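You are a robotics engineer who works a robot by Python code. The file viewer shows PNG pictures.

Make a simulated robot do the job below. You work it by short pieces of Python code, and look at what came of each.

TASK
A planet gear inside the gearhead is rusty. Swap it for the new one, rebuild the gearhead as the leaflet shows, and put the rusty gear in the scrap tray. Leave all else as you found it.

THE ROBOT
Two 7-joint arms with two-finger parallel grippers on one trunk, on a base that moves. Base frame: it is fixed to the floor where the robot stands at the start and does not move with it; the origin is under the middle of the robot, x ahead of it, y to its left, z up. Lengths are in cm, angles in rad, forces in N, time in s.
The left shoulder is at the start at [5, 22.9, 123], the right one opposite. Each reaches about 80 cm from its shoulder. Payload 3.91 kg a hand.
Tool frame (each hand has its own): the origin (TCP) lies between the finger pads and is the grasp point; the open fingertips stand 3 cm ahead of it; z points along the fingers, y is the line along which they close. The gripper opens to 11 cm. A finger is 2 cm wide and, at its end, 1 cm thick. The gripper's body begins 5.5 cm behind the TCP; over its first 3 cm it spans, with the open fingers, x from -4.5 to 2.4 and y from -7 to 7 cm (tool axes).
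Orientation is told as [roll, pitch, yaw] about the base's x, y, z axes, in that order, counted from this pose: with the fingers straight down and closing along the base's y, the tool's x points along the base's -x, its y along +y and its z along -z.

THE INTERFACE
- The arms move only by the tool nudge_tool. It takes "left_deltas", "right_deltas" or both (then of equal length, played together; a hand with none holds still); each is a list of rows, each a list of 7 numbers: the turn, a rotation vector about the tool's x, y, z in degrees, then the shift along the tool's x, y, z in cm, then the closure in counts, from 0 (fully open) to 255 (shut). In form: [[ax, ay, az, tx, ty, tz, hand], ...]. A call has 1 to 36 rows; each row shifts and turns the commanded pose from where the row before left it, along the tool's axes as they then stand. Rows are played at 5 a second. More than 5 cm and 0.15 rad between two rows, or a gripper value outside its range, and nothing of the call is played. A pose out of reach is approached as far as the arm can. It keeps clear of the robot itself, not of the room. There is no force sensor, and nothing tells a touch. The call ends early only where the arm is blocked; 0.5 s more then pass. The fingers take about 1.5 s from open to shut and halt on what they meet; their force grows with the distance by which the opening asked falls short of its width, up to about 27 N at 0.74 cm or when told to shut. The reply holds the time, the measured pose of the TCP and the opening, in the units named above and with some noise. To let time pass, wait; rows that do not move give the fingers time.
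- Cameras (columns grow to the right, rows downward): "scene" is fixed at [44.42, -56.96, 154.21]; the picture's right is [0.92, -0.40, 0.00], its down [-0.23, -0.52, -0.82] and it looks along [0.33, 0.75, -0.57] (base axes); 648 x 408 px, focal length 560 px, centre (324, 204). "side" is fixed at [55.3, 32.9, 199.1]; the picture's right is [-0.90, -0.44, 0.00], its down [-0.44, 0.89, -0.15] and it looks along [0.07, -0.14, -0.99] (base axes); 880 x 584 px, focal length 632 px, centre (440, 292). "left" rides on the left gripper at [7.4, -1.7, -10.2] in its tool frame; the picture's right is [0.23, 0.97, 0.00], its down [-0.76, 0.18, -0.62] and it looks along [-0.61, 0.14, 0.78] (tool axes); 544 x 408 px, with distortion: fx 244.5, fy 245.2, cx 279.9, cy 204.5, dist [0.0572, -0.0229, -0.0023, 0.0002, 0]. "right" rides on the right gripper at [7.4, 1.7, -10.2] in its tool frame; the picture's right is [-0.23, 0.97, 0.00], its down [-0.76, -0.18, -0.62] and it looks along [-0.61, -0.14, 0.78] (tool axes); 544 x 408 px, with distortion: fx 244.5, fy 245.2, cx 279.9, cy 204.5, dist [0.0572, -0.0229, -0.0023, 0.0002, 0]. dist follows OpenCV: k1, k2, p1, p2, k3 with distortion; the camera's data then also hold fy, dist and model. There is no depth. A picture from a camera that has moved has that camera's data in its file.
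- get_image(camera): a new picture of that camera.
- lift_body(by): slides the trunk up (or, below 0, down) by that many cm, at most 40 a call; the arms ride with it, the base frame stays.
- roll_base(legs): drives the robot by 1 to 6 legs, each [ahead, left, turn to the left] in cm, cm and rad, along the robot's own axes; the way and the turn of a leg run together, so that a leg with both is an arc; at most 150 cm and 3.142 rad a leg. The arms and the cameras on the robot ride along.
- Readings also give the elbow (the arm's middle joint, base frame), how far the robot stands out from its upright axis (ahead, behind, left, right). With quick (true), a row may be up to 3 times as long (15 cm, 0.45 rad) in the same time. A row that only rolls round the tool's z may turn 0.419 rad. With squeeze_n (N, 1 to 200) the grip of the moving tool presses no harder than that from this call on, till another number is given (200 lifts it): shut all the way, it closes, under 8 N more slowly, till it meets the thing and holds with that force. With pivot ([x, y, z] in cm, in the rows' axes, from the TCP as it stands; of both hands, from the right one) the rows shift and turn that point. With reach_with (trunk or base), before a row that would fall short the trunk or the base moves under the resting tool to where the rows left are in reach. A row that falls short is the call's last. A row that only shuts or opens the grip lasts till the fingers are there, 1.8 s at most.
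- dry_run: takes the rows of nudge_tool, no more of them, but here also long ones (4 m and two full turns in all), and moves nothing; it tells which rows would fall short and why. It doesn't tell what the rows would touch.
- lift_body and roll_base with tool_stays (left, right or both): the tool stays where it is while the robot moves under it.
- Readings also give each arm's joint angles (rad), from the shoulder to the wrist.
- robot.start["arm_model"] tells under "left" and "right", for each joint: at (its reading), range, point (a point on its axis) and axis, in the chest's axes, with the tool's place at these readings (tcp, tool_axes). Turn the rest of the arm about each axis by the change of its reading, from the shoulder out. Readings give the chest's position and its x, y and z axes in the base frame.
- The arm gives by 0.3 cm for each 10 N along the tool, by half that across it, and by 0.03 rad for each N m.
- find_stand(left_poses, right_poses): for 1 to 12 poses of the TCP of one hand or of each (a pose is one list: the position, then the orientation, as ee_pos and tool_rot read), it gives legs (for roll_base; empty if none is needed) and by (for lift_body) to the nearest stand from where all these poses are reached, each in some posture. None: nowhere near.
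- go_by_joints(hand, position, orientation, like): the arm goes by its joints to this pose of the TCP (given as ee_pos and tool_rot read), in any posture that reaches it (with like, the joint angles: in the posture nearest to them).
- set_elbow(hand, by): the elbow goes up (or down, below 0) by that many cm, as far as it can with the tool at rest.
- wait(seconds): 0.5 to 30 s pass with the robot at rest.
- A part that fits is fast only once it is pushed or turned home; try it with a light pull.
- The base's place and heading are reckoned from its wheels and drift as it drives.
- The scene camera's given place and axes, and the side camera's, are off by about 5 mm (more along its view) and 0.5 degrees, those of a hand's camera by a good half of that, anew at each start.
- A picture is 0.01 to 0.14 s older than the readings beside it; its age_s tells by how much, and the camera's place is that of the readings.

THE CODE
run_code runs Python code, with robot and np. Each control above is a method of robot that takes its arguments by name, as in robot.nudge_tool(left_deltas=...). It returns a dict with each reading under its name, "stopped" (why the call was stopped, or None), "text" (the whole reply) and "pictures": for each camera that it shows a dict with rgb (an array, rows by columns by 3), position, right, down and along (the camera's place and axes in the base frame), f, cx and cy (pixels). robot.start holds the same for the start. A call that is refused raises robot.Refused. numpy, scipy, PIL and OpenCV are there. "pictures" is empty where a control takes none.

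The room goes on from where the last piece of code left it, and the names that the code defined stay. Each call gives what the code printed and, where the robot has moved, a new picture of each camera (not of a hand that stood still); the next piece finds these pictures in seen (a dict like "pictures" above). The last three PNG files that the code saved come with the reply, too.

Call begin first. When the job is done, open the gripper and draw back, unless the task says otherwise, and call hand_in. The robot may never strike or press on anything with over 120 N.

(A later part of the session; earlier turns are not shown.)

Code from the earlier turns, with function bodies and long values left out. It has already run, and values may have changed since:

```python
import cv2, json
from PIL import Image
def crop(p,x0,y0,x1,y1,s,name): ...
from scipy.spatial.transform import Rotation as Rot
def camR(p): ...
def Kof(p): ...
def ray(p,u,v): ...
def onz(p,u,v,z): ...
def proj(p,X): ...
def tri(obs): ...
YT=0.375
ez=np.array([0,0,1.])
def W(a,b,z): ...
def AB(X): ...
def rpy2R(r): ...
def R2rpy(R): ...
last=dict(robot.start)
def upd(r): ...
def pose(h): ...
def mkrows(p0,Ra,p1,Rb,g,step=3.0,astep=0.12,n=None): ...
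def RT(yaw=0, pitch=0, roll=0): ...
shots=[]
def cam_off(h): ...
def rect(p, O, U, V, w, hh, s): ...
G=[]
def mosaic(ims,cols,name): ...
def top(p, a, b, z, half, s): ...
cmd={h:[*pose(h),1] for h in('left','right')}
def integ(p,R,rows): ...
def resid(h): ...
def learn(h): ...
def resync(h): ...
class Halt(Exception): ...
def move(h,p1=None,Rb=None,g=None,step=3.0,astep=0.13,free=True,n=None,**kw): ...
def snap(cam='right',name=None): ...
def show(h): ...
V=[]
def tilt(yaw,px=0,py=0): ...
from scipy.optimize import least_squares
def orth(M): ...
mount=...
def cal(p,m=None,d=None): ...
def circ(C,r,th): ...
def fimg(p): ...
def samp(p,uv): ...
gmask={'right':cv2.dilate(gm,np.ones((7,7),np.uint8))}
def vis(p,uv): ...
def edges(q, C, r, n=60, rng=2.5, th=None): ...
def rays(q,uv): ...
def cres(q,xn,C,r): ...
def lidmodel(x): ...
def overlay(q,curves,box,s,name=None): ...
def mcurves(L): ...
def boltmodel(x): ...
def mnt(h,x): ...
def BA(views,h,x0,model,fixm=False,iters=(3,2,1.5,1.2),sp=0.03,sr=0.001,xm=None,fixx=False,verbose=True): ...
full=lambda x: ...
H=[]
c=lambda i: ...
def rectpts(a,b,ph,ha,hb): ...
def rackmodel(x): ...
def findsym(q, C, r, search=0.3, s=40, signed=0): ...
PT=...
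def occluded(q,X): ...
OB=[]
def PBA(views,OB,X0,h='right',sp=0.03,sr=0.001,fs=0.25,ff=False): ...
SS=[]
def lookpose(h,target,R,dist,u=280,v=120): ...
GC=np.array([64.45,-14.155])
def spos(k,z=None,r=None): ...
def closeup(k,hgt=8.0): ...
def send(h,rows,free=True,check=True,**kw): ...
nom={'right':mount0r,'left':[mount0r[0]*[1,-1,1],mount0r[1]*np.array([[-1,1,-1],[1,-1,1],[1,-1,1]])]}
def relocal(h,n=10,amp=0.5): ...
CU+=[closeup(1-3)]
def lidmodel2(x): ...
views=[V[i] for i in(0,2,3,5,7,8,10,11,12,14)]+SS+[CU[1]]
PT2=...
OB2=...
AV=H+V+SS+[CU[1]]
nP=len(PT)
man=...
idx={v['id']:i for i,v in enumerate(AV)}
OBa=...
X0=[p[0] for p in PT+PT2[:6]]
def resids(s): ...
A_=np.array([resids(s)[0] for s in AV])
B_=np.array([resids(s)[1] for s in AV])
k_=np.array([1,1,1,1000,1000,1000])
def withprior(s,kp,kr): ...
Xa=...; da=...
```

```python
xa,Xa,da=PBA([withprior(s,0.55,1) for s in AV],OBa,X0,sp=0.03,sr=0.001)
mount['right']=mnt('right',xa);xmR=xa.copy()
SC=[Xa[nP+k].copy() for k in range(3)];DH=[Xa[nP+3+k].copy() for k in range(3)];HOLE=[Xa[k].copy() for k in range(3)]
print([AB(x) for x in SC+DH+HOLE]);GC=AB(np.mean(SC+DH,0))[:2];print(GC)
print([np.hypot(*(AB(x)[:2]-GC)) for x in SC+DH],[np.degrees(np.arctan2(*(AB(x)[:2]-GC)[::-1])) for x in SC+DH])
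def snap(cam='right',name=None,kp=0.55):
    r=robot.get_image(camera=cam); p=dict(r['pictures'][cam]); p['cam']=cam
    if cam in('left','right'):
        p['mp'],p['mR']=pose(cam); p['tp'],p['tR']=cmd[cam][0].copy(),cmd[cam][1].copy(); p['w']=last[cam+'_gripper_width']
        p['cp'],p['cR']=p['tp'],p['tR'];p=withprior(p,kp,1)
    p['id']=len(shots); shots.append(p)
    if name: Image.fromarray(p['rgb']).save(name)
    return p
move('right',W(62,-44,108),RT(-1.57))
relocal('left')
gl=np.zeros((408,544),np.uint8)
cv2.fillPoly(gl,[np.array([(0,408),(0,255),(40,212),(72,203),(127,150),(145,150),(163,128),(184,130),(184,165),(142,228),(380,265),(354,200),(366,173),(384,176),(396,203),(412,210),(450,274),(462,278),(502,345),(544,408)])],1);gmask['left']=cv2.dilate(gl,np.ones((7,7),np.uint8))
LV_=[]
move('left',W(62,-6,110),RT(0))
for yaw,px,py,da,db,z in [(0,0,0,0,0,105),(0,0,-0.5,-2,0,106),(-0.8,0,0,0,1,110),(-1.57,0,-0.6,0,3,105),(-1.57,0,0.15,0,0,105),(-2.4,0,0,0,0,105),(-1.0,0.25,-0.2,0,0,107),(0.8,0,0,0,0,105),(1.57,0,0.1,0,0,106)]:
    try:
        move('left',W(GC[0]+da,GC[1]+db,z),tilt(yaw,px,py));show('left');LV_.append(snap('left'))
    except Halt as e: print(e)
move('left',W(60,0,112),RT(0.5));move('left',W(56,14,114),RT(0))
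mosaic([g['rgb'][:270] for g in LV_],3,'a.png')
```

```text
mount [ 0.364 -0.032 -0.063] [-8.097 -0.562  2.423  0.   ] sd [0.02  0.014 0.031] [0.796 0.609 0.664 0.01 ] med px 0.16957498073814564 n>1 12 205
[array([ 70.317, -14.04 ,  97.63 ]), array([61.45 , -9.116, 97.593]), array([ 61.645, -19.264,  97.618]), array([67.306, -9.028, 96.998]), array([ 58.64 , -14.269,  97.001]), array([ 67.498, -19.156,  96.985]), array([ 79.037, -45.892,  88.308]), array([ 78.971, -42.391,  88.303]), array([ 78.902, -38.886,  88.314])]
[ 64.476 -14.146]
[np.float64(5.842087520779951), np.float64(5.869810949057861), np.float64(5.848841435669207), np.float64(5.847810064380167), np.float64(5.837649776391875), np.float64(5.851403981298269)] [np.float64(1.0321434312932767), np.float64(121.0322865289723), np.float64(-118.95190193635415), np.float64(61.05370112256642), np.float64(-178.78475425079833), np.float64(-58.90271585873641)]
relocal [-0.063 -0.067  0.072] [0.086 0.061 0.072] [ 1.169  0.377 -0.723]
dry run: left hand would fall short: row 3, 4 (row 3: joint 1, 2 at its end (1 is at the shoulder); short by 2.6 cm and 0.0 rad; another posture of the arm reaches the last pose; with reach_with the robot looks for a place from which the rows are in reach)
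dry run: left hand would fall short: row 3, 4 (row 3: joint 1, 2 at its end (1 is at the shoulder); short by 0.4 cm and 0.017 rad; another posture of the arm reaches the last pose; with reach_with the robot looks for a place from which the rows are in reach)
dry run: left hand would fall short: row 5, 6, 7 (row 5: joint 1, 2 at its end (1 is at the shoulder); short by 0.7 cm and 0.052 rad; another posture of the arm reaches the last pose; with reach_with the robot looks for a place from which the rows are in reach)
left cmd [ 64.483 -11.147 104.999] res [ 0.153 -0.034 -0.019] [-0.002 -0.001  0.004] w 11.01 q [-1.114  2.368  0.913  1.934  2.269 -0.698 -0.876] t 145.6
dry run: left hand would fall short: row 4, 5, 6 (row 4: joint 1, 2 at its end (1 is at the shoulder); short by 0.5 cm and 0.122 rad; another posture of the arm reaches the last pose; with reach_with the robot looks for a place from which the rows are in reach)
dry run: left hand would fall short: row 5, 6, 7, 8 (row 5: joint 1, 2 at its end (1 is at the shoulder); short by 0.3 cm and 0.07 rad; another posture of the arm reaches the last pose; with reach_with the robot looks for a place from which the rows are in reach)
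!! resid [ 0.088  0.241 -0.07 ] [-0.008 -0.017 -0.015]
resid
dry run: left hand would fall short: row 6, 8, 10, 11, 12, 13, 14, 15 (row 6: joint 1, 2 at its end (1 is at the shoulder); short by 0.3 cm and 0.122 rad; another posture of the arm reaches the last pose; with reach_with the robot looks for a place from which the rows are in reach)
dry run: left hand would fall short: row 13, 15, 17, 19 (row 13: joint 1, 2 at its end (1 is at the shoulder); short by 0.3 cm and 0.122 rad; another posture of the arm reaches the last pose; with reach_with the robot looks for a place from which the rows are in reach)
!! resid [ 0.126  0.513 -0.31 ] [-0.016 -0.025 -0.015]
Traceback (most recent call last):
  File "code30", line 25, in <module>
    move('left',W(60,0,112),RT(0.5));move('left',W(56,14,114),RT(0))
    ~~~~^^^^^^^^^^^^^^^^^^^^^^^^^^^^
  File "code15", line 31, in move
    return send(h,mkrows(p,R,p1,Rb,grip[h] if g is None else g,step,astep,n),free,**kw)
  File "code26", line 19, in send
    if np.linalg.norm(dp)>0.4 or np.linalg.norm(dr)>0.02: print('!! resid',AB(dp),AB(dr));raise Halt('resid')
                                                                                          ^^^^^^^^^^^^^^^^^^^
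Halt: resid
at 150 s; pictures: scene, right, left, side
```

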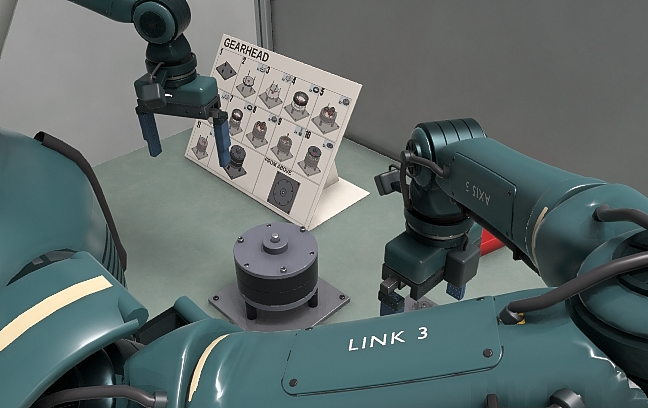

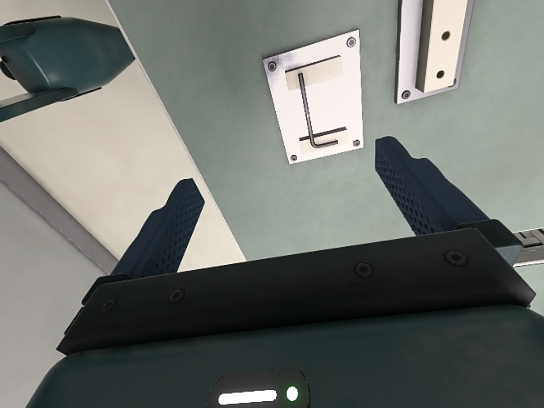

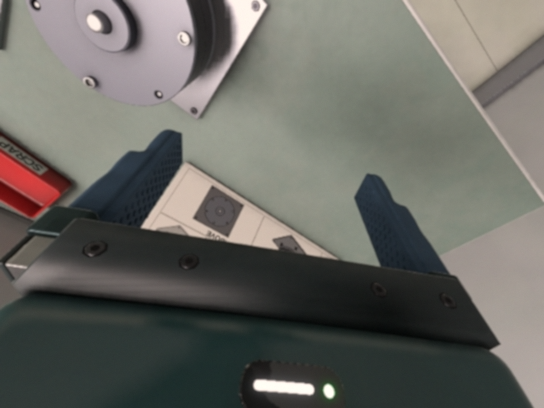

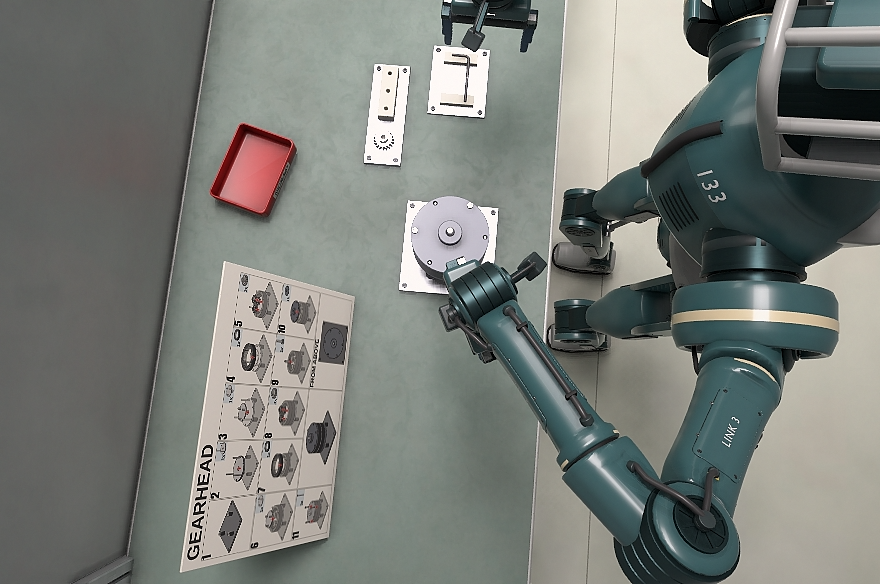

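```python
AM=robot.start['arm_model']
def FK(h,q,full=False):
    m=AM[h];R=np.eye(3);t=np.zeros(3);pts=[]
    for i in range(7):
        pt=np.array(m['point'][i]);ax=np.array(m['axis'][i]);ax=ax/np.linalg.norm(ax);pts.append(R@pt+t)
        Ri=Rot.from_rotvec(ax*(q[i]-m['at'][i])).as_matrix();t=R@(pt-Ri@pt)+t;R=R@Ri
    Rc=np.array(last['chest axes']).T;pc=np.array(last['chest position'])
    p=pc+Rc@(R@np.array(m['tcp'])+t);Rt=orth(Rc@R@np.array(m['tool_axes']).T)
    return (p,Rt,[pc+Rc@x for x in pts]) if full else (p,Rt)
for h in('left','right'):
    p,R,pts=FK(h,last[h+'_joint angles'],True);print(h,p-pose(h)[0],Rot.from_matrix(R@pose(h)[1].T).as_rotvec(),pts[3]-last[h+'_elbow'],last[h+'_joint angles'])
def IK(h,p,R,q0,wq=0.02):
    rg=np.array(AM[h]['range']);q0=np.clip(q0,rg[:,0]+.01,rg[:,1]-.01)
    def f(q):
        a,b=FK(h,q);return np.r_[a-p,30*Rot.from_matrix(b@R.T).as_rotvec(),wq*(q-q0)]
    s=least_squares(f,q0,bounds=(rg[:,0],rg[:,1]));return s.x,np.linalg.norm(s.fun[:6])
rng_=np.random.default_rng(0)
for q0 in ([1.9,0.8,1.7,2,1.3,1.7,2],[1.9,0.8,1.7,2,1.3,-1.7,2],[1.9,0.8,1.7,2,-1.8,1.7,-1],[1.9,0.8,-1.7,2,-1.3,1.7,-2]):
    q,e=IK('left',W(54,8,120),RT(0),np.array(q0));print(q,e,AB(FK('left',q,True)[2][3]))
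```

```text
left [-0.083  0.016  0.04 ] [0.001 0.    0.001] [-0.139  0.264 -0.089] [-0.632, 2.356, 0.703, 2.098, 2.065, -1.178, 1.412]
right [-0.052  0.079  0.072] [-0.002  0.002 -0.   ] [-0.548 -0.236  0.061] [2.215, 0.892, -2.21, 2.058, -1.269, 1.306, -0.557]
[ 1.7   -0.401  1.137  2.042  1.216  2.007  1.394] 9.772567141637658 [ 55.621  -8.882 127.621]
[ 2.938 -0.401  2.566  2.138  0.518  1.117  2.335] 1.0997085147958294 [ 34.241  -9.813 151.056]
[ 2.938 -0.401  2.566  2.139 -2.623 -1.117 -0.807] 1.1058721784113237 [ 34.24   -9.813 151.056]
[ 2.079  1.251 -1.55   2.154 -1.145  1.892 -2.178] 1.105646826966456e-05 [ 36.416  30.128 128.744]
at 150 s; pictures: none, as the robot has not moved
```

```python
def RZX(z,x):
    z=np.array(z,float);z/=np.linalg.norm(z);x=np.array(x,float);x-=z*(x@z);x/=np.linalg.norm(x);return np.stack([x,np.cross(z,x),z],1)
def hz(ang): return W(np.cos(ang),np.sin(ang),0)
HP=W(58,-22,111)
for nm,h,R in [('L cam up','left',RZX(hz(-1.31),ez)),('L cam down','left',RZX(hz(-1.31),-ez)),('R cam up','right',RZX(hz(1.31),ez)),('R cam down','right',RZX(hz(1.31),-ez))]:
    for q0 in ([1.5,0.9,-1.5,2,-1.2,1.2,-2],[1.5,0.9,-1.5,2,-1.2,1.2,1],[1.5,0.9,-1.5,2,1.5,-1.2,1],[1.5,0.9,-1.5,2,1.5,-1.2,-2]):
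        q,e=IK(h,HP,R,np.array(q0));print(nm,q,round(e,2),AB(FK(h,q,True)[2][3]))
mosaic([top(cal(withprior(H[i],0.55,1)),65.5,-47,86.8,6,45) for i in (7,14,12,5)],2,'a.png')
```

```text
L cam up [ 0.974  0.917 -1.383  2.266 -0.615  0.008 -1.416] 0.0 [ 43.422  24.816 111.852]
L cam up [ 0.998  0.919 -1.409  2.266 -2.109 -0.012  0.084] 0.0 [ 43.61   24.865 112.247]
L cam up [ 0.971  0.916 -1.38   2.266  2.375 -0.009  1.877] 0.0 [ 43.401  24.81  111.809]
L cam up [ 0.99   0.918 -1.401  2.266  0.739  0.009 -2.766] 0.0 [ 43.55   24.85  112.121]
L cam down [ 0.995  0.919 -1.406  2.266 -2.18  -0.011 -2.987] 0.0 [ 43.589  24.86  112.203]
L cam down [ 0.975  0.917 -1.384  2.266 -0.544  0.008  1.655] 0.0 [ 43.43   24.818 111.868]
L cam down [ 0.991  0.918 -1.402  2.266  0.81   0.009  0.305] 0.0 [ 43.559  24.852 112.14 ]
L cam down [ 0.97   0.916 -1.379  2.266  2.303 -0.009 -1.194] 0.0 [ 43.389  24.807 111.784]
R cam up [ 0.928  0.963 -1.34   2.288 -0.617  0.016 -1.423] 0.0 [ 43.187 -68.725 111.827]
R cam up [ 0.98   0.969 -1.397  2.288 -2.104 -0.026  0.077] 0.0 [ 43.58  -68.824 112.639]
R cam up [ 0.922  0.962 -1.333  2.288  2.372 -0.018  1.87 ] 0.0 [ 43.144 -68.712 111.739]
R cam up [ 0.963  0.967 -1.379  2.288  0.742  0.018 -2.773] 0.0 [ 43.454 -68.795 112.378]
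R cam down [ 0.976  0.968 -1.392  2.288 -2.175 -0.023 -2.994] 0.0 [ 43.55  -68.817 112.577]
R cam down [ 0.931  0.963 -1.342  2.288 -0.545  0.015  1.648] 0.0 [ 43.211 -68.732 111.876]
R cam down [ 0.968  0.967 -1.383  2.288  0.813  0.019  0.299] 0.0 [ 43.486 -68.803 112.445]
R cam down [ 0.92   0.961 -1.33   2.288  2.301 -0.02  -1.201] 0.0 [ 43.127 -68.707 111.702]
at 150 s; pictures: a.png
```

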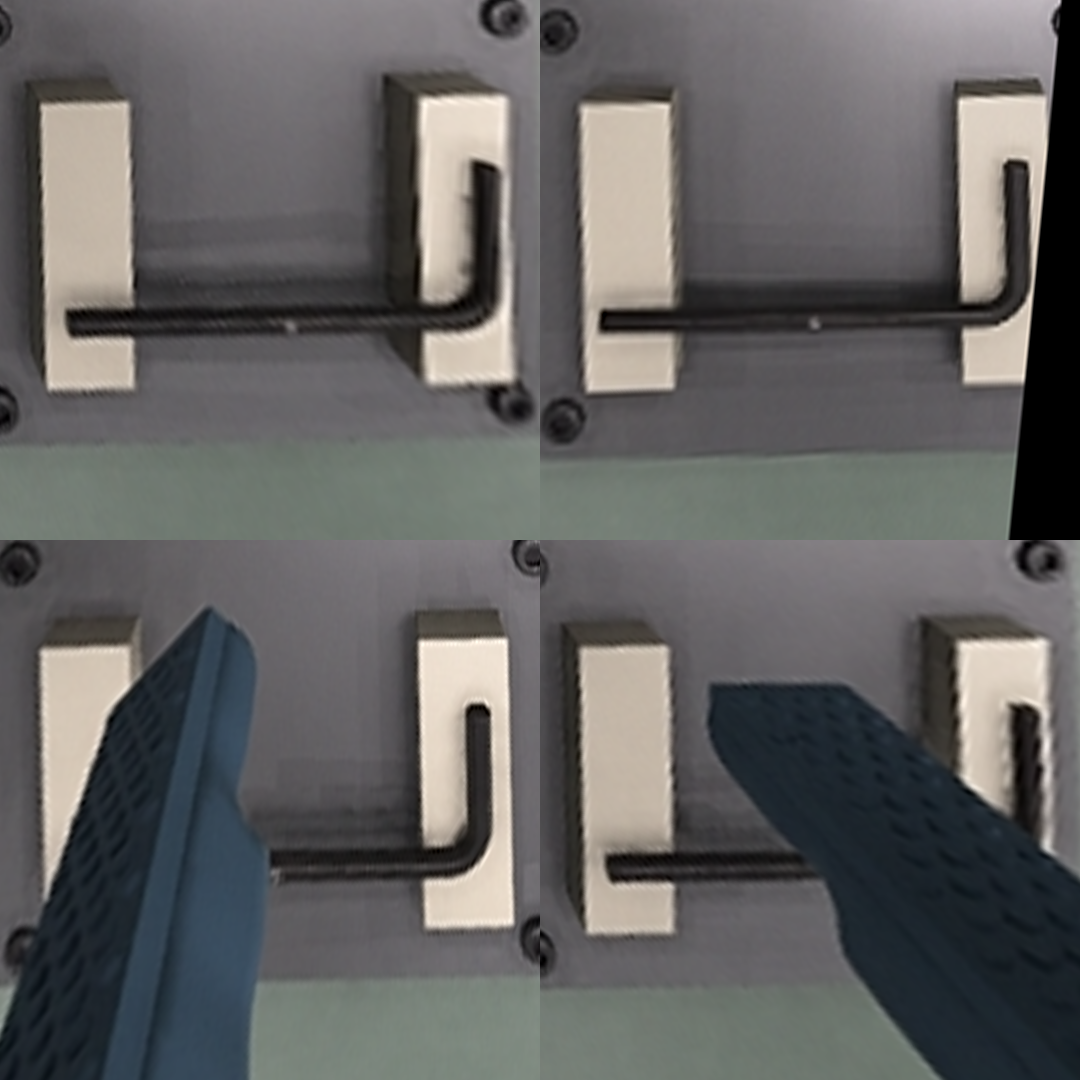

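```python
resync('left');move('left',W(56,14,120),RT(0),free=False)
q,e=IK('left',W(56,12,117),RT(0),np.array([2.08,1.25,-1.55,2.15,-1.15,1.89,-2.18]));print(q,e)
try:
    r=upd(robot.go_by_joints(hand='left',position=[float(x) for x in W(56,12,117)],orientation=[0,0,YT],like=[float(x) for x in q]));print(r['text'])
except robot.Refused as e: print('refused',e)
resync('left');show('right')
```

```text
[ 2.015  1.336 -1.604  2.098 -1.273  1.86  -2.35 ] 5.341364540905062e-06
time: 157.6
left_ee_pos: [47.72, 31.81, 116.99]
left_tool_rot: [-0.001, -0.001, 0.375]
left_gripper_width: 11.01
left_joint angles: [1.901, 1.342, -1.477, 2.1, -1.286, 1.883, -2.346]
left_elbow: [20.87, 41.32, 126.1]
right_ee_pos: [73.6, -18.41, 107.99]
right_tool_rot: [-0.001, -0.003, -1.2]
right_gripper_width: 11.02
right_joint angles: [2.206, 0.895, -2.203, 2.058, -1.274, 1.309, -0.555]
right_elbow: [66.52, -46.31, 134.57]
trunk travel left (down, up): [-45.0, 5.3]
robot x, y, heading: [28.44, -12.12, 0.387]
stands out: [46.6, 29.5, 59.0, 53.2]
chest position: [28.51, -12.35, 123.0]
chest axes: [[0.926, 0.3776, 0.0001], [-0.3776, 0.926, 0.0], [-0.0001, -0.0001, 1.0]]
right cmd [ 61.99  -44.004 108.001] res [-0.247 -0.084 -0.011] [-0.003  0.001 -0.005] w 11.02 q [ 2.206  0.895 -2.203  2.058 -1.274  1.309 -0.555] t 157.6
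at 158 s; pictures: scene, left, side
```

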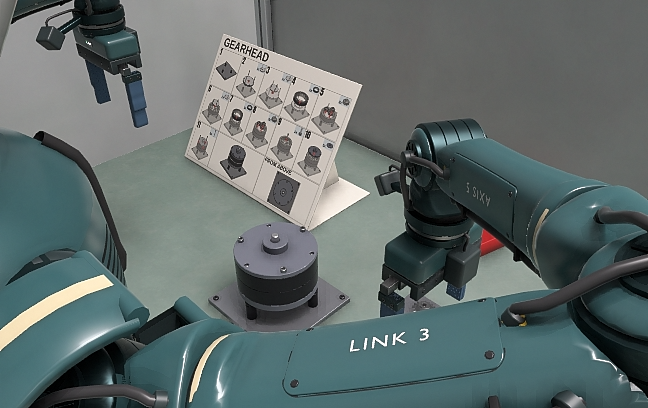

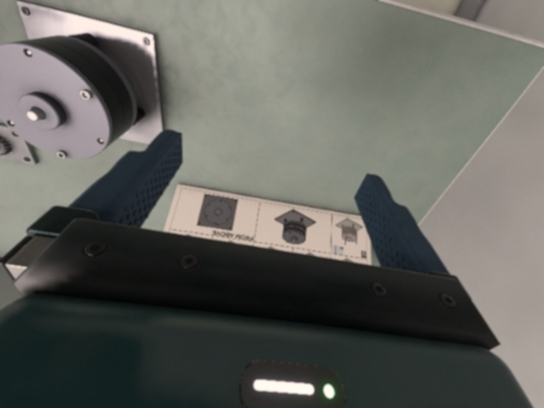

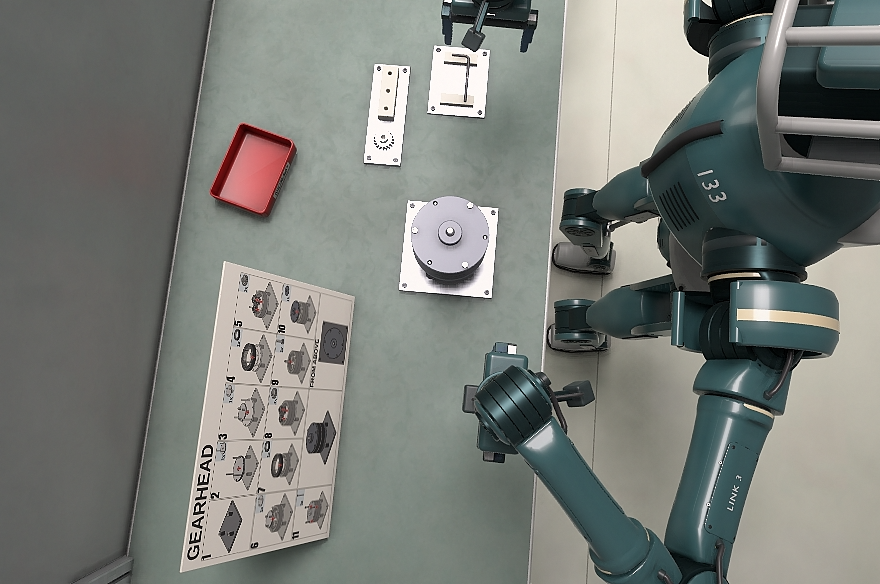

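```python
move('left',W(62,-6,110),RT(0),free=False);relocal('left')
LV_=[]
for yaw,px,py,da,db,z in [(0,0,0,0,0,105),(0,0,-0.5,-2,0,106),(-0.5,0,0,0,1,110),(-0.5,0,0.2,0,0,105),(0.8,0.2,0,0,0,106),(1.57,0,0,0,0,105),(2.3,-0.2,0,0,0,107),(3.14,0,0,0,0,105),(3.14,0,0.2,0,2,110),(3.9,0,0,0,0,105),(4.7,0,-0.5,0,2,106),(4.7,0,0.1,0,0,105)]:
    try:
        move('left',W(GC[0]+da,GC[1]+db,z),tilt(yaw,px,py));show('left');LV_.append(snap('left'))
    except Halt as e: print(e)
move('left',W(62,-6,110),RT(2.5));move('left',W(58,6,112),RT(0))
mosaic([g['rgb'][:270] for g in LV_],3,'a.png')
```

```text
relocal [-0.106 -0.074 -0.048] [0.054 0.051 0.086] [ 0.89  -0.505 -0.297]
left cmd [ 64.478 -14.145 104.997] res [ 0.043  0.021 -0.057] [0.002 0.001 0.001] w 11.01 q [ 1.696  0.485 -1.679  1.812 -1.475  1.499 -1.836] t 166.7
left cmd [ 62.479 -14.149 106.004] res [ 0.061 -0.066  0.086] [-0.001 -0.005  0.001] w 11.01 q [ 1.77   0.532 -1.765  2.222 -1.995  1.456 -1.412] t 167.9
left cmd [ 64.478 -13.141 110.005] res [0.049 0.1   0.105] [-0.003  0.006 -0.005] w 11.01 q [ 1.789  0.515 -1.635  1.801 -1.37   1.571 -2.377] t 169.6
left cmd [ 64.48 -14.14 105.  ] res [ 0.094  0.125 -0.01 ] [0.002 0.004 0.   ] w 11.01 q [ 1.689  0.391 -1.712  1.639 -1.332  1.62  -2.423] t 170.5
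left cmd [ 64.481 -14.143 105.997] res [ 0.112  0.066 -0.067] [-0.001  0.001 -0.   ] w 11.01 q [ 1.751  0.592 -1.731  1.96  -1.566  1.292 -0.984] t 173.2
left cmd [ 64.478 -14.145 105.002] res [0.048 0.009 0.058] [0.001 0.004 0.001] w 11.01 q [ 1.772  0.476 -1.78   1.812 -1.421  1.419 -0.278] t 175.1
left cmd [ 64.479 -14.144 107.003] res [0.077 0.029 0.077] [ 0.001 -0.     0.005] w 11.01 q [ 1.775  0.52  -1.754  1.73  -1.218  1.401  0.311] t 176.7
left cmd [ 64.482 -14.148 104.998] res [ 0.145 -0.06  -0.038] [0.003 0.002 0.004] w 11.01 q [ 1.874  0.447 -1.909  1.808 -1.344  1.318  1.278] t 178.5
left cmd [ 64.48  -12.143 109.998] res [ 0.096  0.071 -0.058] [-0.001  0.     0.001] w 11.01 q [ 2.009  0.552 -1.885  1.976 -1.454  1.318  1.363] t 179.3
left cmd [ 64.481 -14.151 105.   ] res [ 0.129 -0.126 -0.01 ] [-0.001  0.003  0.005] w 11.01 q [ 1.915  0.435 -1.946  1.806 -1.307  1.29   2.026] t 181.0
left cmd [ 64.48  -12.141 105.996] res [ 0.092  0.114 -0.096] [-0.004  0.002  0.004] w 11.01 q [ 1.824  0.794 -1.901  1.927 -1.162  0.942  2.524] t 183.1
left cmd [ 64.476 -14.144 104.999] res [ 0.002  0.048 -0.019] [-0.004 -0.001  0.003] w 11.01 q [ 1.991  0.346 -2.047  1.784 -1.258  1.283  2.834] t 184.5
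at 193 s; pictures: scene, left, side, a.png
```

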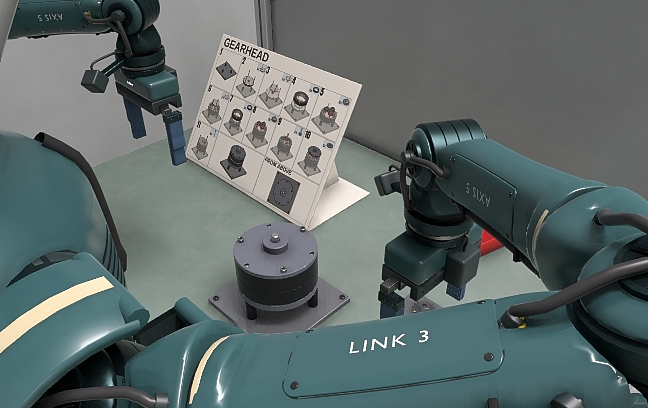

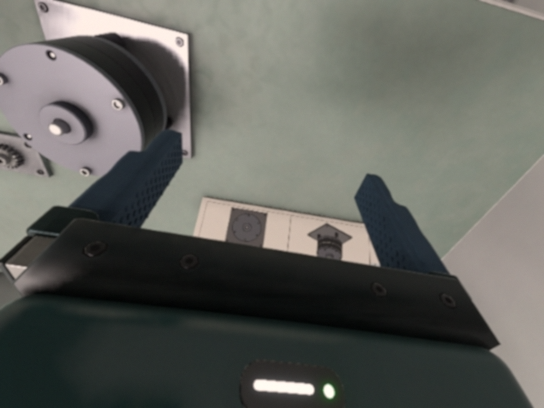

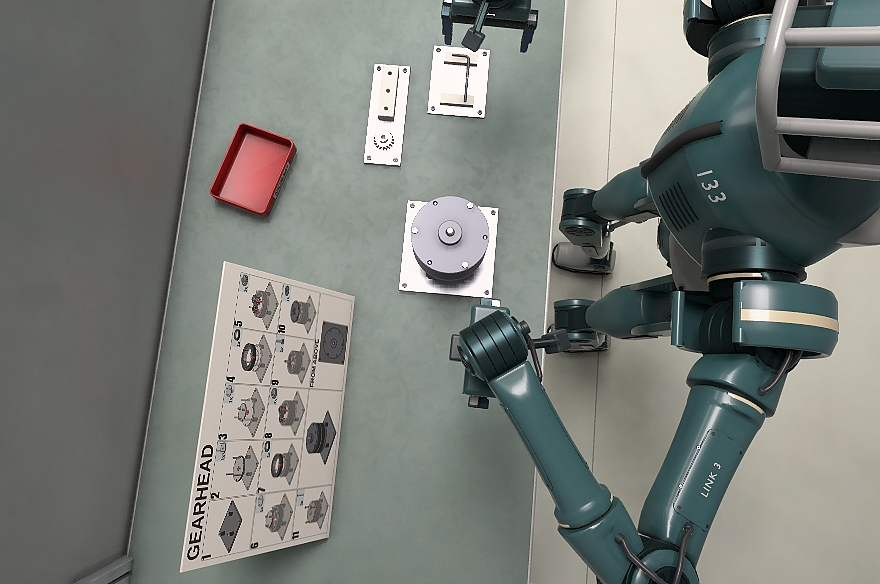

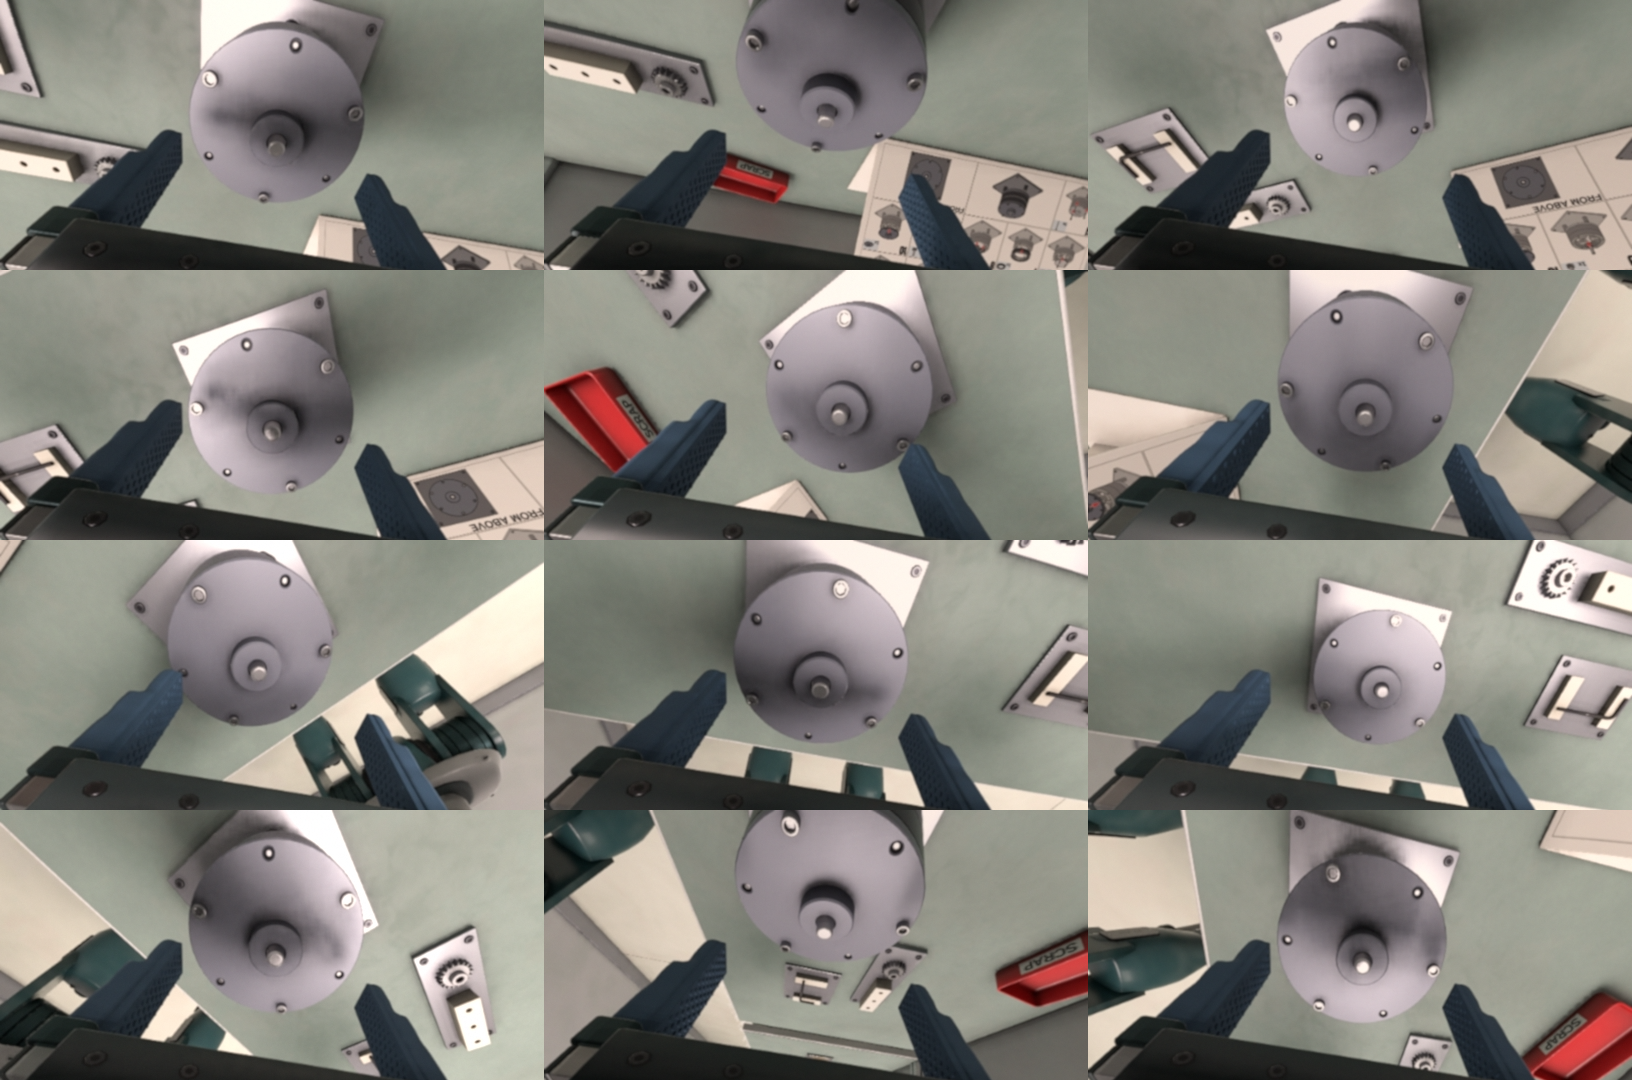

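```python
ZS=97.62;ZL=97.0;RS=5.85;PH=np.radians(1.06)
SC=[spos(k) for k in range(3)];DH=[spos(k+0.5,ZL) for k in range(3)]
BO=[W(GC[0]+10.55*np.cos(PH+np.pi/4+k*np.pi/2),GC[1]+10.55*np.sin(PH+np.pi/4+k*np.pi/2),86.2) for k in range(4)]
KP=[(x,0.47,0) for x in SC]+[(x,0.35,1) for x in DH]+[(x,0.47,0) for x in BO]+[(x,0.36,1) for x in HOLE]
def solve_mount(views,h,x0,search):
    ob=[]
    for vi,v in enumerate(views):
        q=cal(v,mnt(h,x0[:6]),np.r_[x0[6:9],0,0,0])
        for j,(C,r,sg) in enumerate(KP):
            if (C[2]<96 and occluded(q,C)) or camR(q)[2]@(C-q['position'])<10: continue
            f=findsym(q,C,r,search,signed=sg)
            if f: ob.append((vi,j,rays(q,[f[1]])[0,:2]))
    def rr(x):
        m=mnt(h,x[:6]);Q=[cal(v,m,x[9+6*i:15+6*i]+np.r_[x[6:9],0,0,0]) for i,v in enumerate(views)];o=[]
        for vi,j,xn in ob:
            q=Q[vi];Y=np.array([q['right'],q['down'],q['along']])@(KP[j][0]-q['position']);o.append((Y[:2]/Y[2]-xn)*244.5)
        return np.array(o)
    def f(x):
        z=rr(x).ravel()/0.3;d=x[9:].reshape(-1,6)
        return np.r_[np.sign(z)*np.sqrt(2*np.log1p(z*z/2)),(d[:,:3]/0.03).ravel(),(d[:,3:]/0.001).ravel(),x[:6]/np.array([.3,.3,.3,.006,.006,.006]),x[6:9]/0.2]
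    s=least_squares(f,np.r_[x0[:9],np.zeros(6*len(views))],x_scale='jac',max_nfev=30);e=np.linalg.norm(rr(s.x),axis=1);sd=np.sqrt(np.diag(np.linalg.inv(s.jac.T@s.jac)))
    print(s.x[:3],s.x[3:6]*1000,'off',AB(s.x[6:9]),'sd',sd[:9],'med',np.median(e),(e>1).sum(),len(e));return s.x
xL=np.zeros(9)
for sr in(0.5,0.25,0.15): xL=solve_mount(LV_,'left',xL,sr)
mount['left']=mnt('left',xL[:6])
mosaic([overlay(cal(LV_[i],d=np.r_[xL[6:9],0,0,0]),[circ(C,r,np.linspace(0,6.28,12)) for C,r,_ in KP],(170,0,400,210),3) for i in(0,1,7,10)],2,'a.png')
```

```text
[ 0.156  0.257 -0.082] [-1.104  2.235  5.132] off [0.059 0.022 0.013] sd [0.018 0.016 0.046 0.001 0.001 0.001 0.01  0.01  0.045] med 0.2996306352068627 12 92
[ 0.153  0.256 -0.067] [-1.09   2.189  5.121] off [0.059 0.023 0.031] sd [0.017 0.015 0.045 0.001 0.001 0.001 0.01  0.01  0.043] med 0.29720764755395085 10 95
[ 0.16   0.257 -0.051] [-0.795  2.267  5.148] off [0.06  0.024 0.047] sd [0.017 0.015 0.044 0.001 0.001 0.001 0.01  0.01  0.043] med 0.29146691144143394 6 95
at 193 s; pictures: a.png
```

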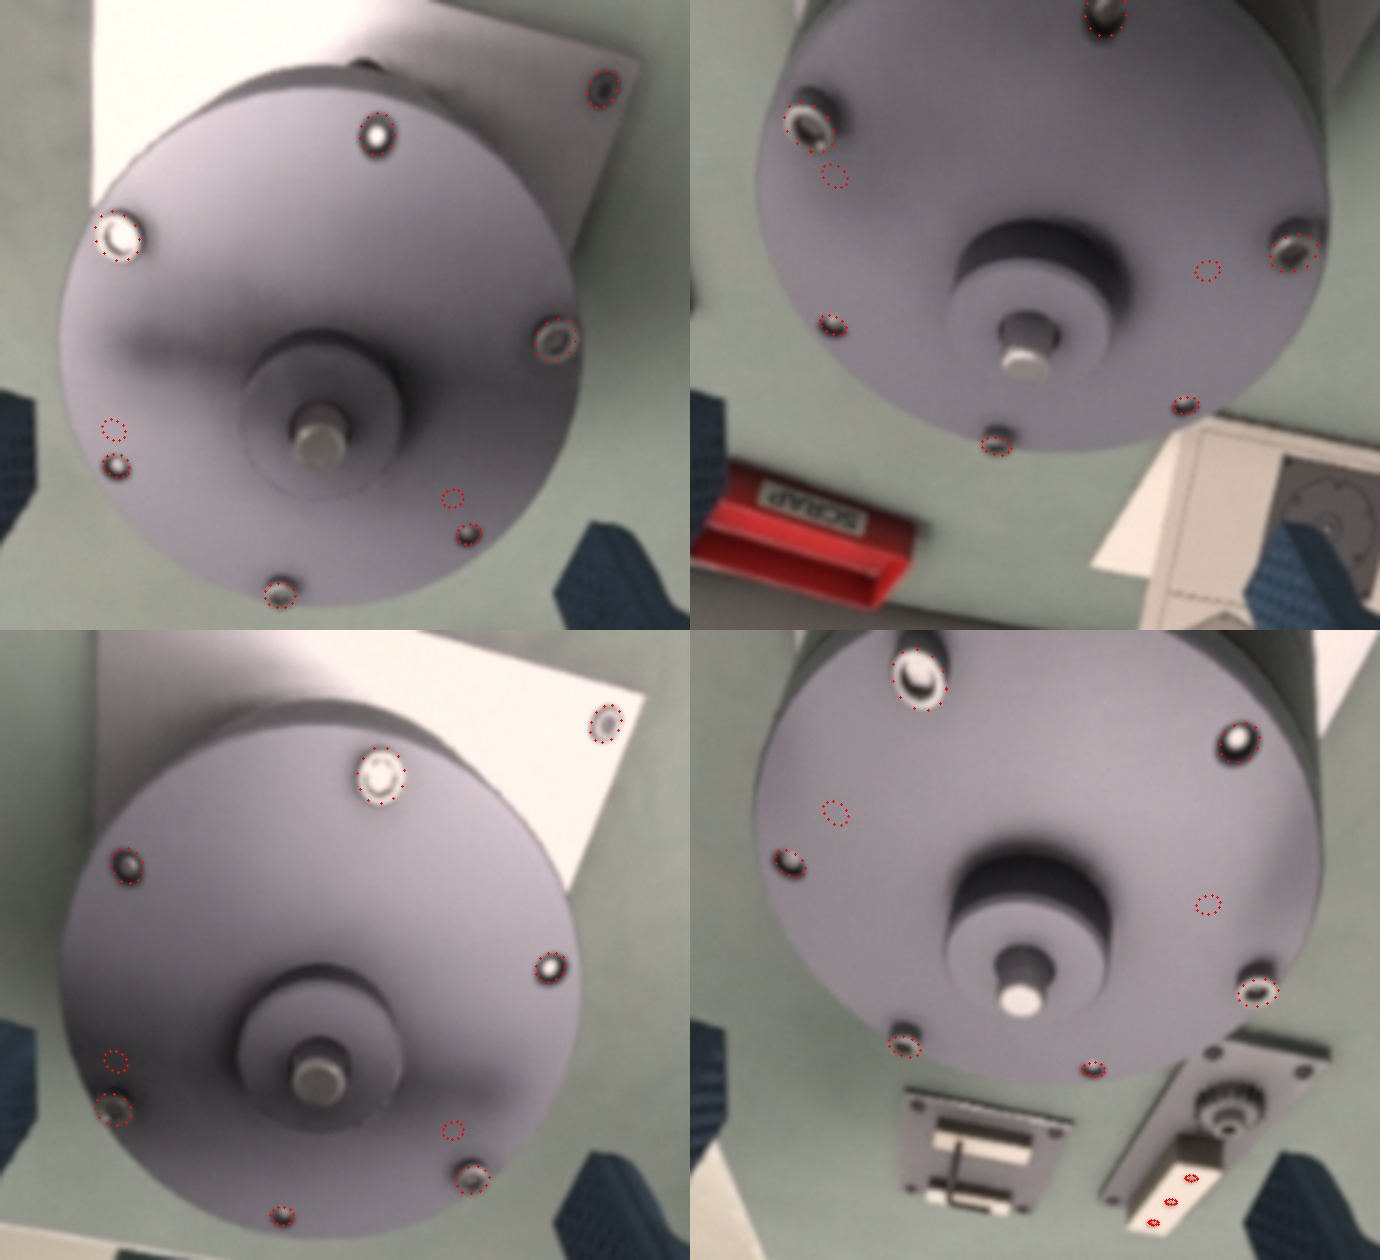

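```python
cmd['left'][0]=cmd['left'][0]+0.7*xL[6:9]
def learn(h):
    dp,dr=resid(h);c=cmd[h];c[2]+=1;k=max(1/c[2],0.08)
    c[0]=c[0]+k*dp;c[1]=Rot.from_rotvec(k*dr).as_matrix()@c[1]
def cnt(w): return float(np.clip(255*(1-w/11.0),0,255))
def setgrip(h,g,**kw):
    r=send(h,[[0,0,0,0,0,0,g]],free=False,**kw);return last[h+'_gripper_width']
def turn_to(h,yaw0,yaw1,p=None,**kw):
    n=int(np.ceil(abs(yaw1-yaw0)/2.0));p0=cmd[h][0].copy();p=p0 if p is None else p
    for i in range(1,n+1): move(h,p0+(p-p0)*i/n,RT(yaw0+(yaw1-yaw0)*i/n),astep=0.14,**kw)
YK=-1.5*np.pi+PH
turn_to('right',-1.57,YK,W(64.43,-46.6,98));print(setgrip('right',cnt(3)))
move('right',W(64.43,-46.6,92.5));show('right');s=snap()
kz=87.05
KEY0=[W(64.35,-42.33,kz),W(64.52,-51.6,kz),W(67.97,-51.54,kz)]
def seg(A,B,n=12): return np.linspace(A,B,n)
overlay(cal(s),[seg(KEY0[0],KEY0[1]),seg(KEY0[1],KEY0[2],5)],(170,0,400,230),4,'a.png')
mosaic([top(cal(withprior(V[i],.55,1)),*AB(SC[1]),0.7,250) for i in(8,9)]+[top(cal(withprior(dict(G[1],mp=G[1]['tp'],mR=G[1]['tR']),.55,1)),*AB(SC[1]),0.7,250)],3,'b.png')
```

```text
2.98
right cmd [ 64.424 -46.613  92.498] res [-0.069 -0.148 -0.018] [-0.006  0.001 -0.001] w 2.98 q [ 1.724  0.906 -2.154  1.894 -1.632  1.11   2.543] t 200.8
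at 201 s; pictures: scene, right, side, a.png, b.png
```

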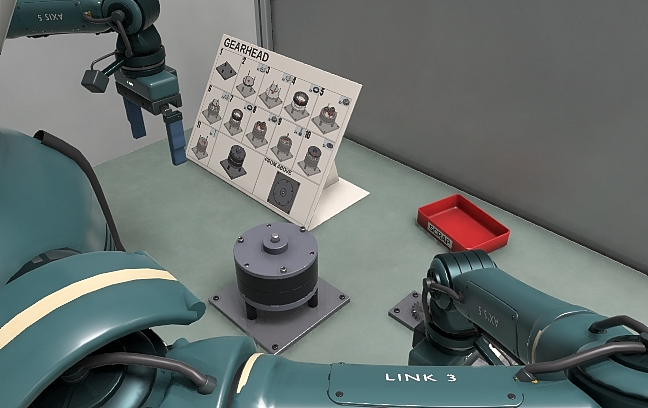

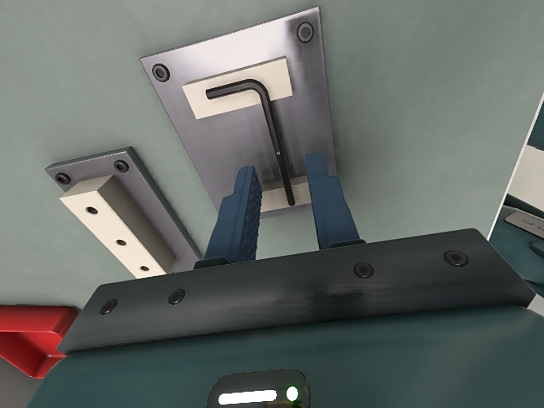

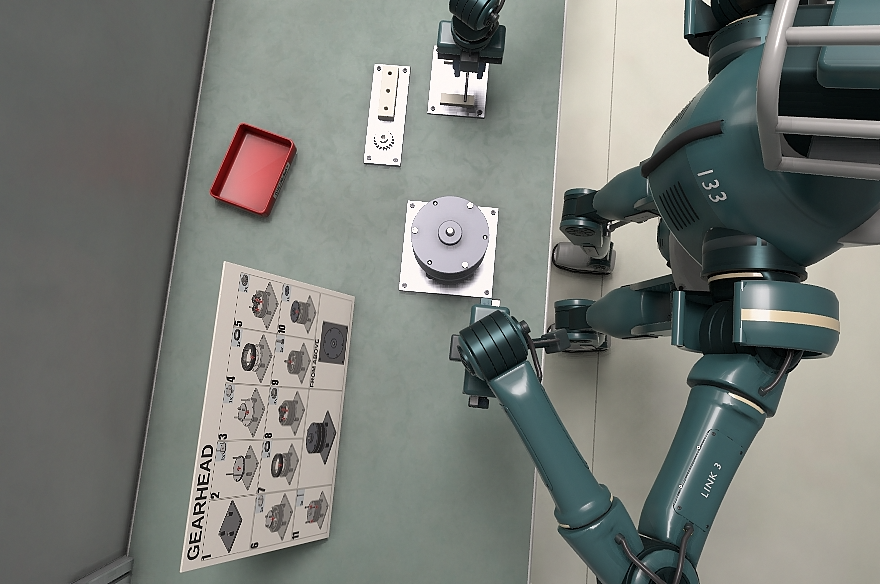

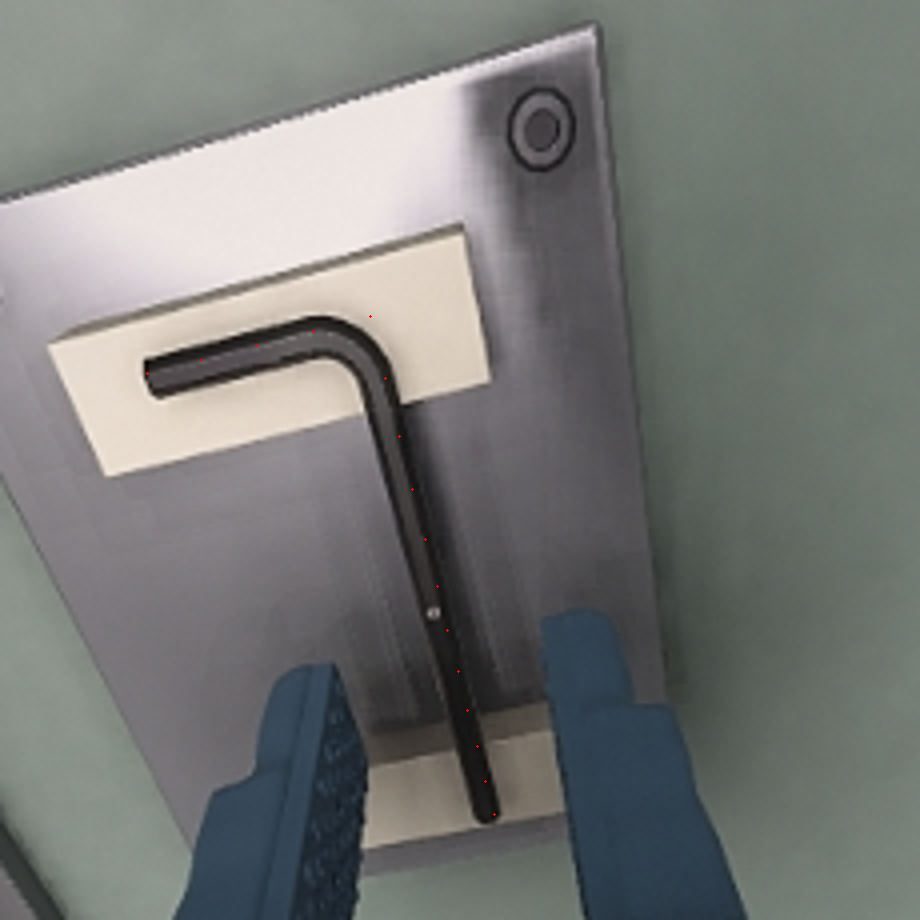

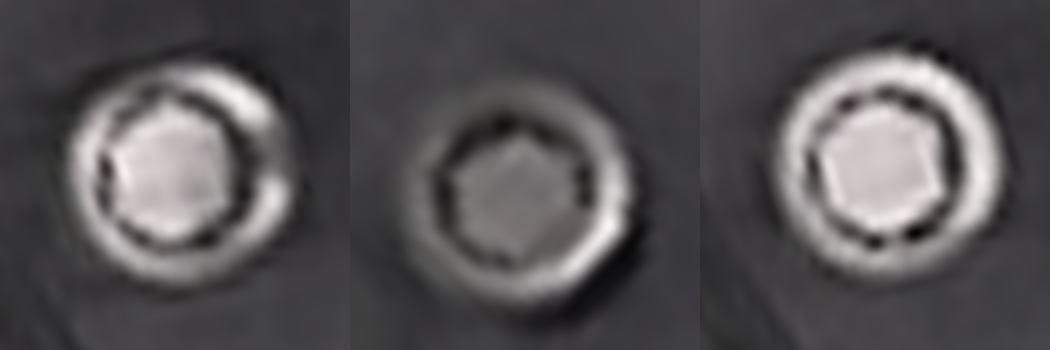

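```python
move('right',W(64.52,-46.6,89.3),step=1.5);show('right');s1=snap()
print(setgrip('right',255,squeeze_n=200));s2=snap();keypick=(cmd['right'][0].copy(),cmd['right'][1].copy())
move('right',W(64.52,-46.6,91),step=0.8);move('right',W(64.52,-46.6,97));show('right');s3=snap()
mosaic([np.array(crop(s,160,20,400,260,2.5,'a.png')) for s in(s1,s2,s3)],3,'a.png')
```

```text
right cmd [ 64.521 -46.612  89.295] res [ 0.009 -0.142 -0.055] [-0.005  0.003 -0.003] w 2.98 q [ 1.646  0.874 -2.166  1.841 -1.677  1.049  2.55 ] t 201.7
0.46
right cmd [ 64.51  -46.622  97.008] res [-0.114 -0.252  0.092] [-0.006 -0.001 -0.003] w 0.46 q [ 1.834  0.939 -2.126  1.937 -1.546  1.206  2.52 ] t 205.0
at 205 s; pictures: scene, right, side, a.png
```

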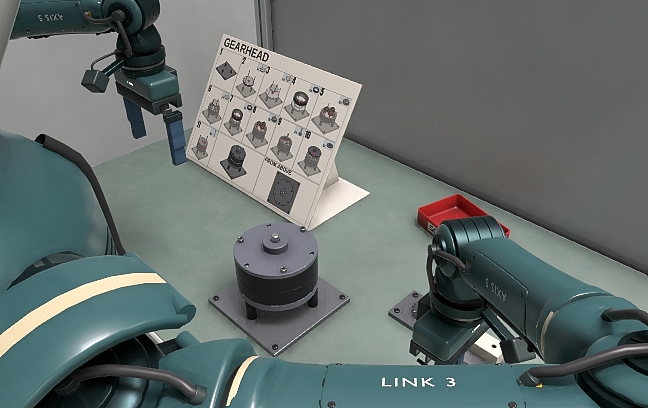

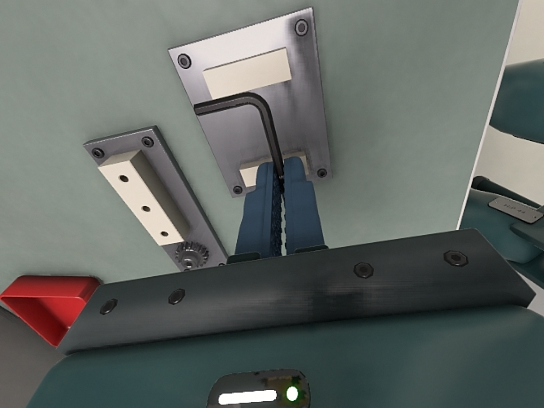

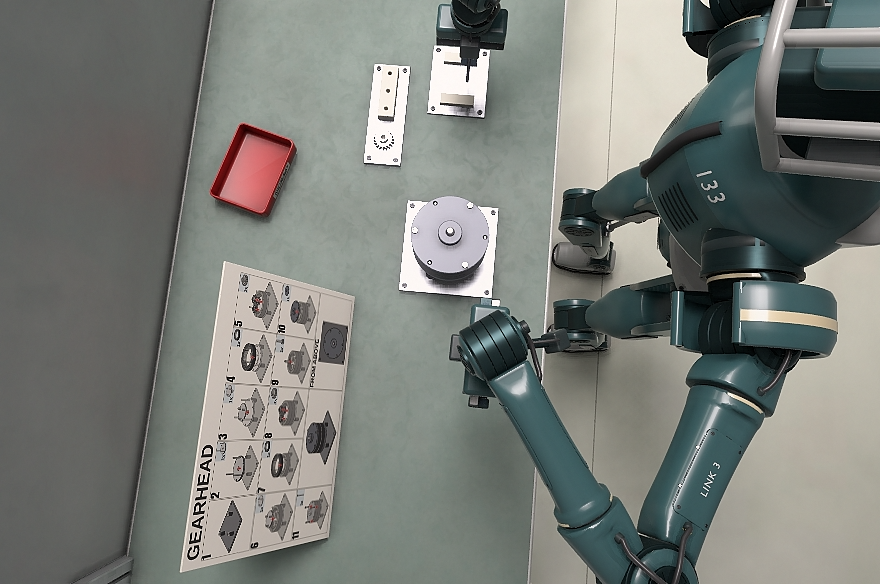

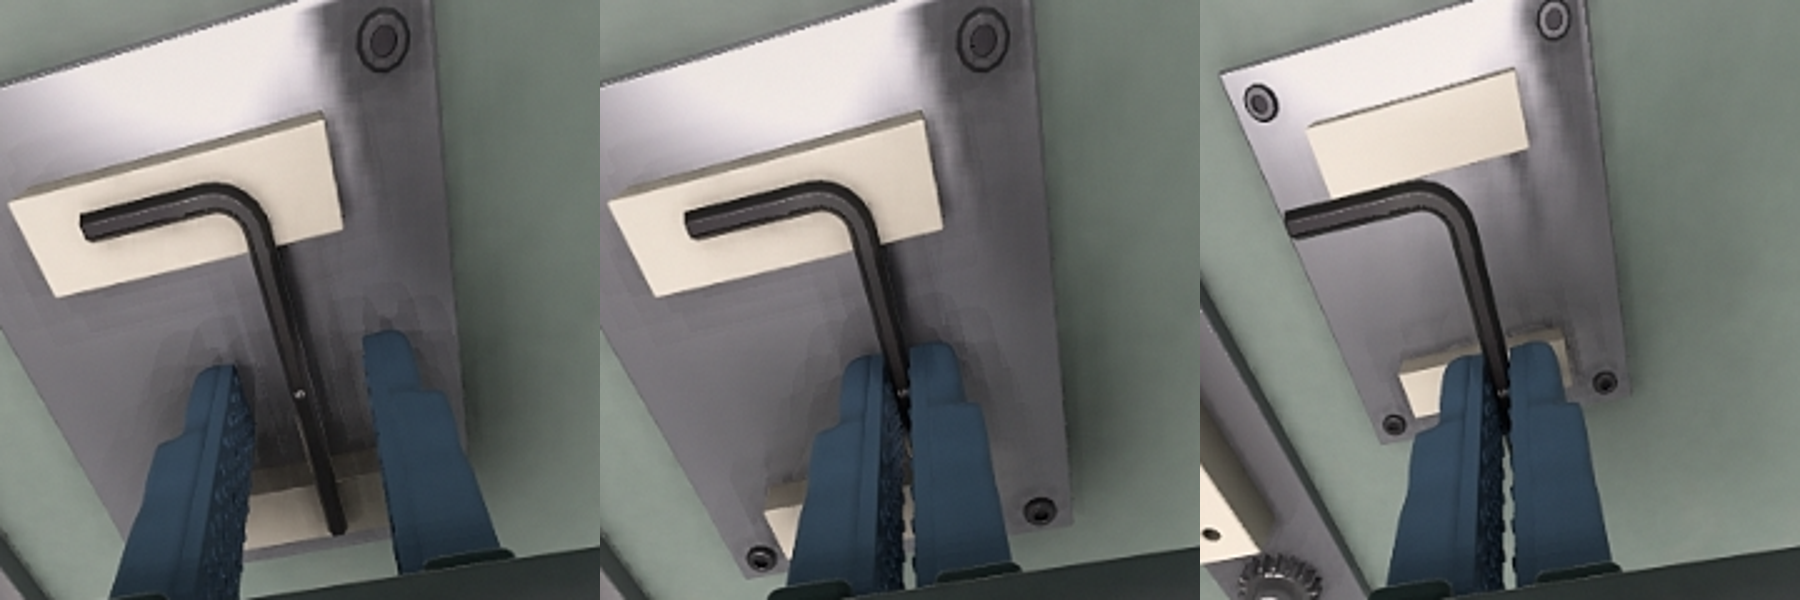

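```python
def toolcam(s):
    q=dict(s);t,Rc=mount[s['cam']];q['position']=t.copy();q['right'],q['down'],q['along']=Rc;return q
def grid(im,x0,y0,s,step=1.0,sx=1,sy=1):
    im=np.ascontiguousarray(im).copy();h,w=im.shape[:2]
    for i in range(-60,200):
        v=i*step;px=int(round((v-x0)*sx*s));py=int(round((v-y0)*sy*s))
        if 0<=px<w: cv2.line(im,(px,0),(px,8),(255,0,0),1);cv2.putText(im,f'{v:g}',(px+2,20),0,0.4,(255,0,0),1)
        if 0<=py<h: cv2.line(im,(0,py),(8,py),(255,0,0),1);cv2.putText(im,f'{v:g}',(10,py+4),0,0.4,(255,0,0),1)
    return im
ex,ey=np.eye(3)[:2]
im=rect(toolcam(s3),np.array([6,-5,2.25]),ey,-ex,7,7,120);Image.fromarray(grid(im,-5,6,120,1,1,-1)).save('a.png')
turn_to('right',YK,-np.pi/2,W(58,-32,106))
RH=RZX(W(0,1,-1),W(0,1,1));HPR=W(56,-28,104)
move('right',HPR,RH);show('right')
```

```text
right cmd [ 55.997 -28.014 103.992] res [-0.029 -0.164 -0.092] [ 0.001 -0.003 -0.001] w 0.46 q [ 1.539  1.005 -1.759  2.274 -1.415  0.674 -0.443] t 212.8
at 213 s; pictures: scene, right, side, a.png
```

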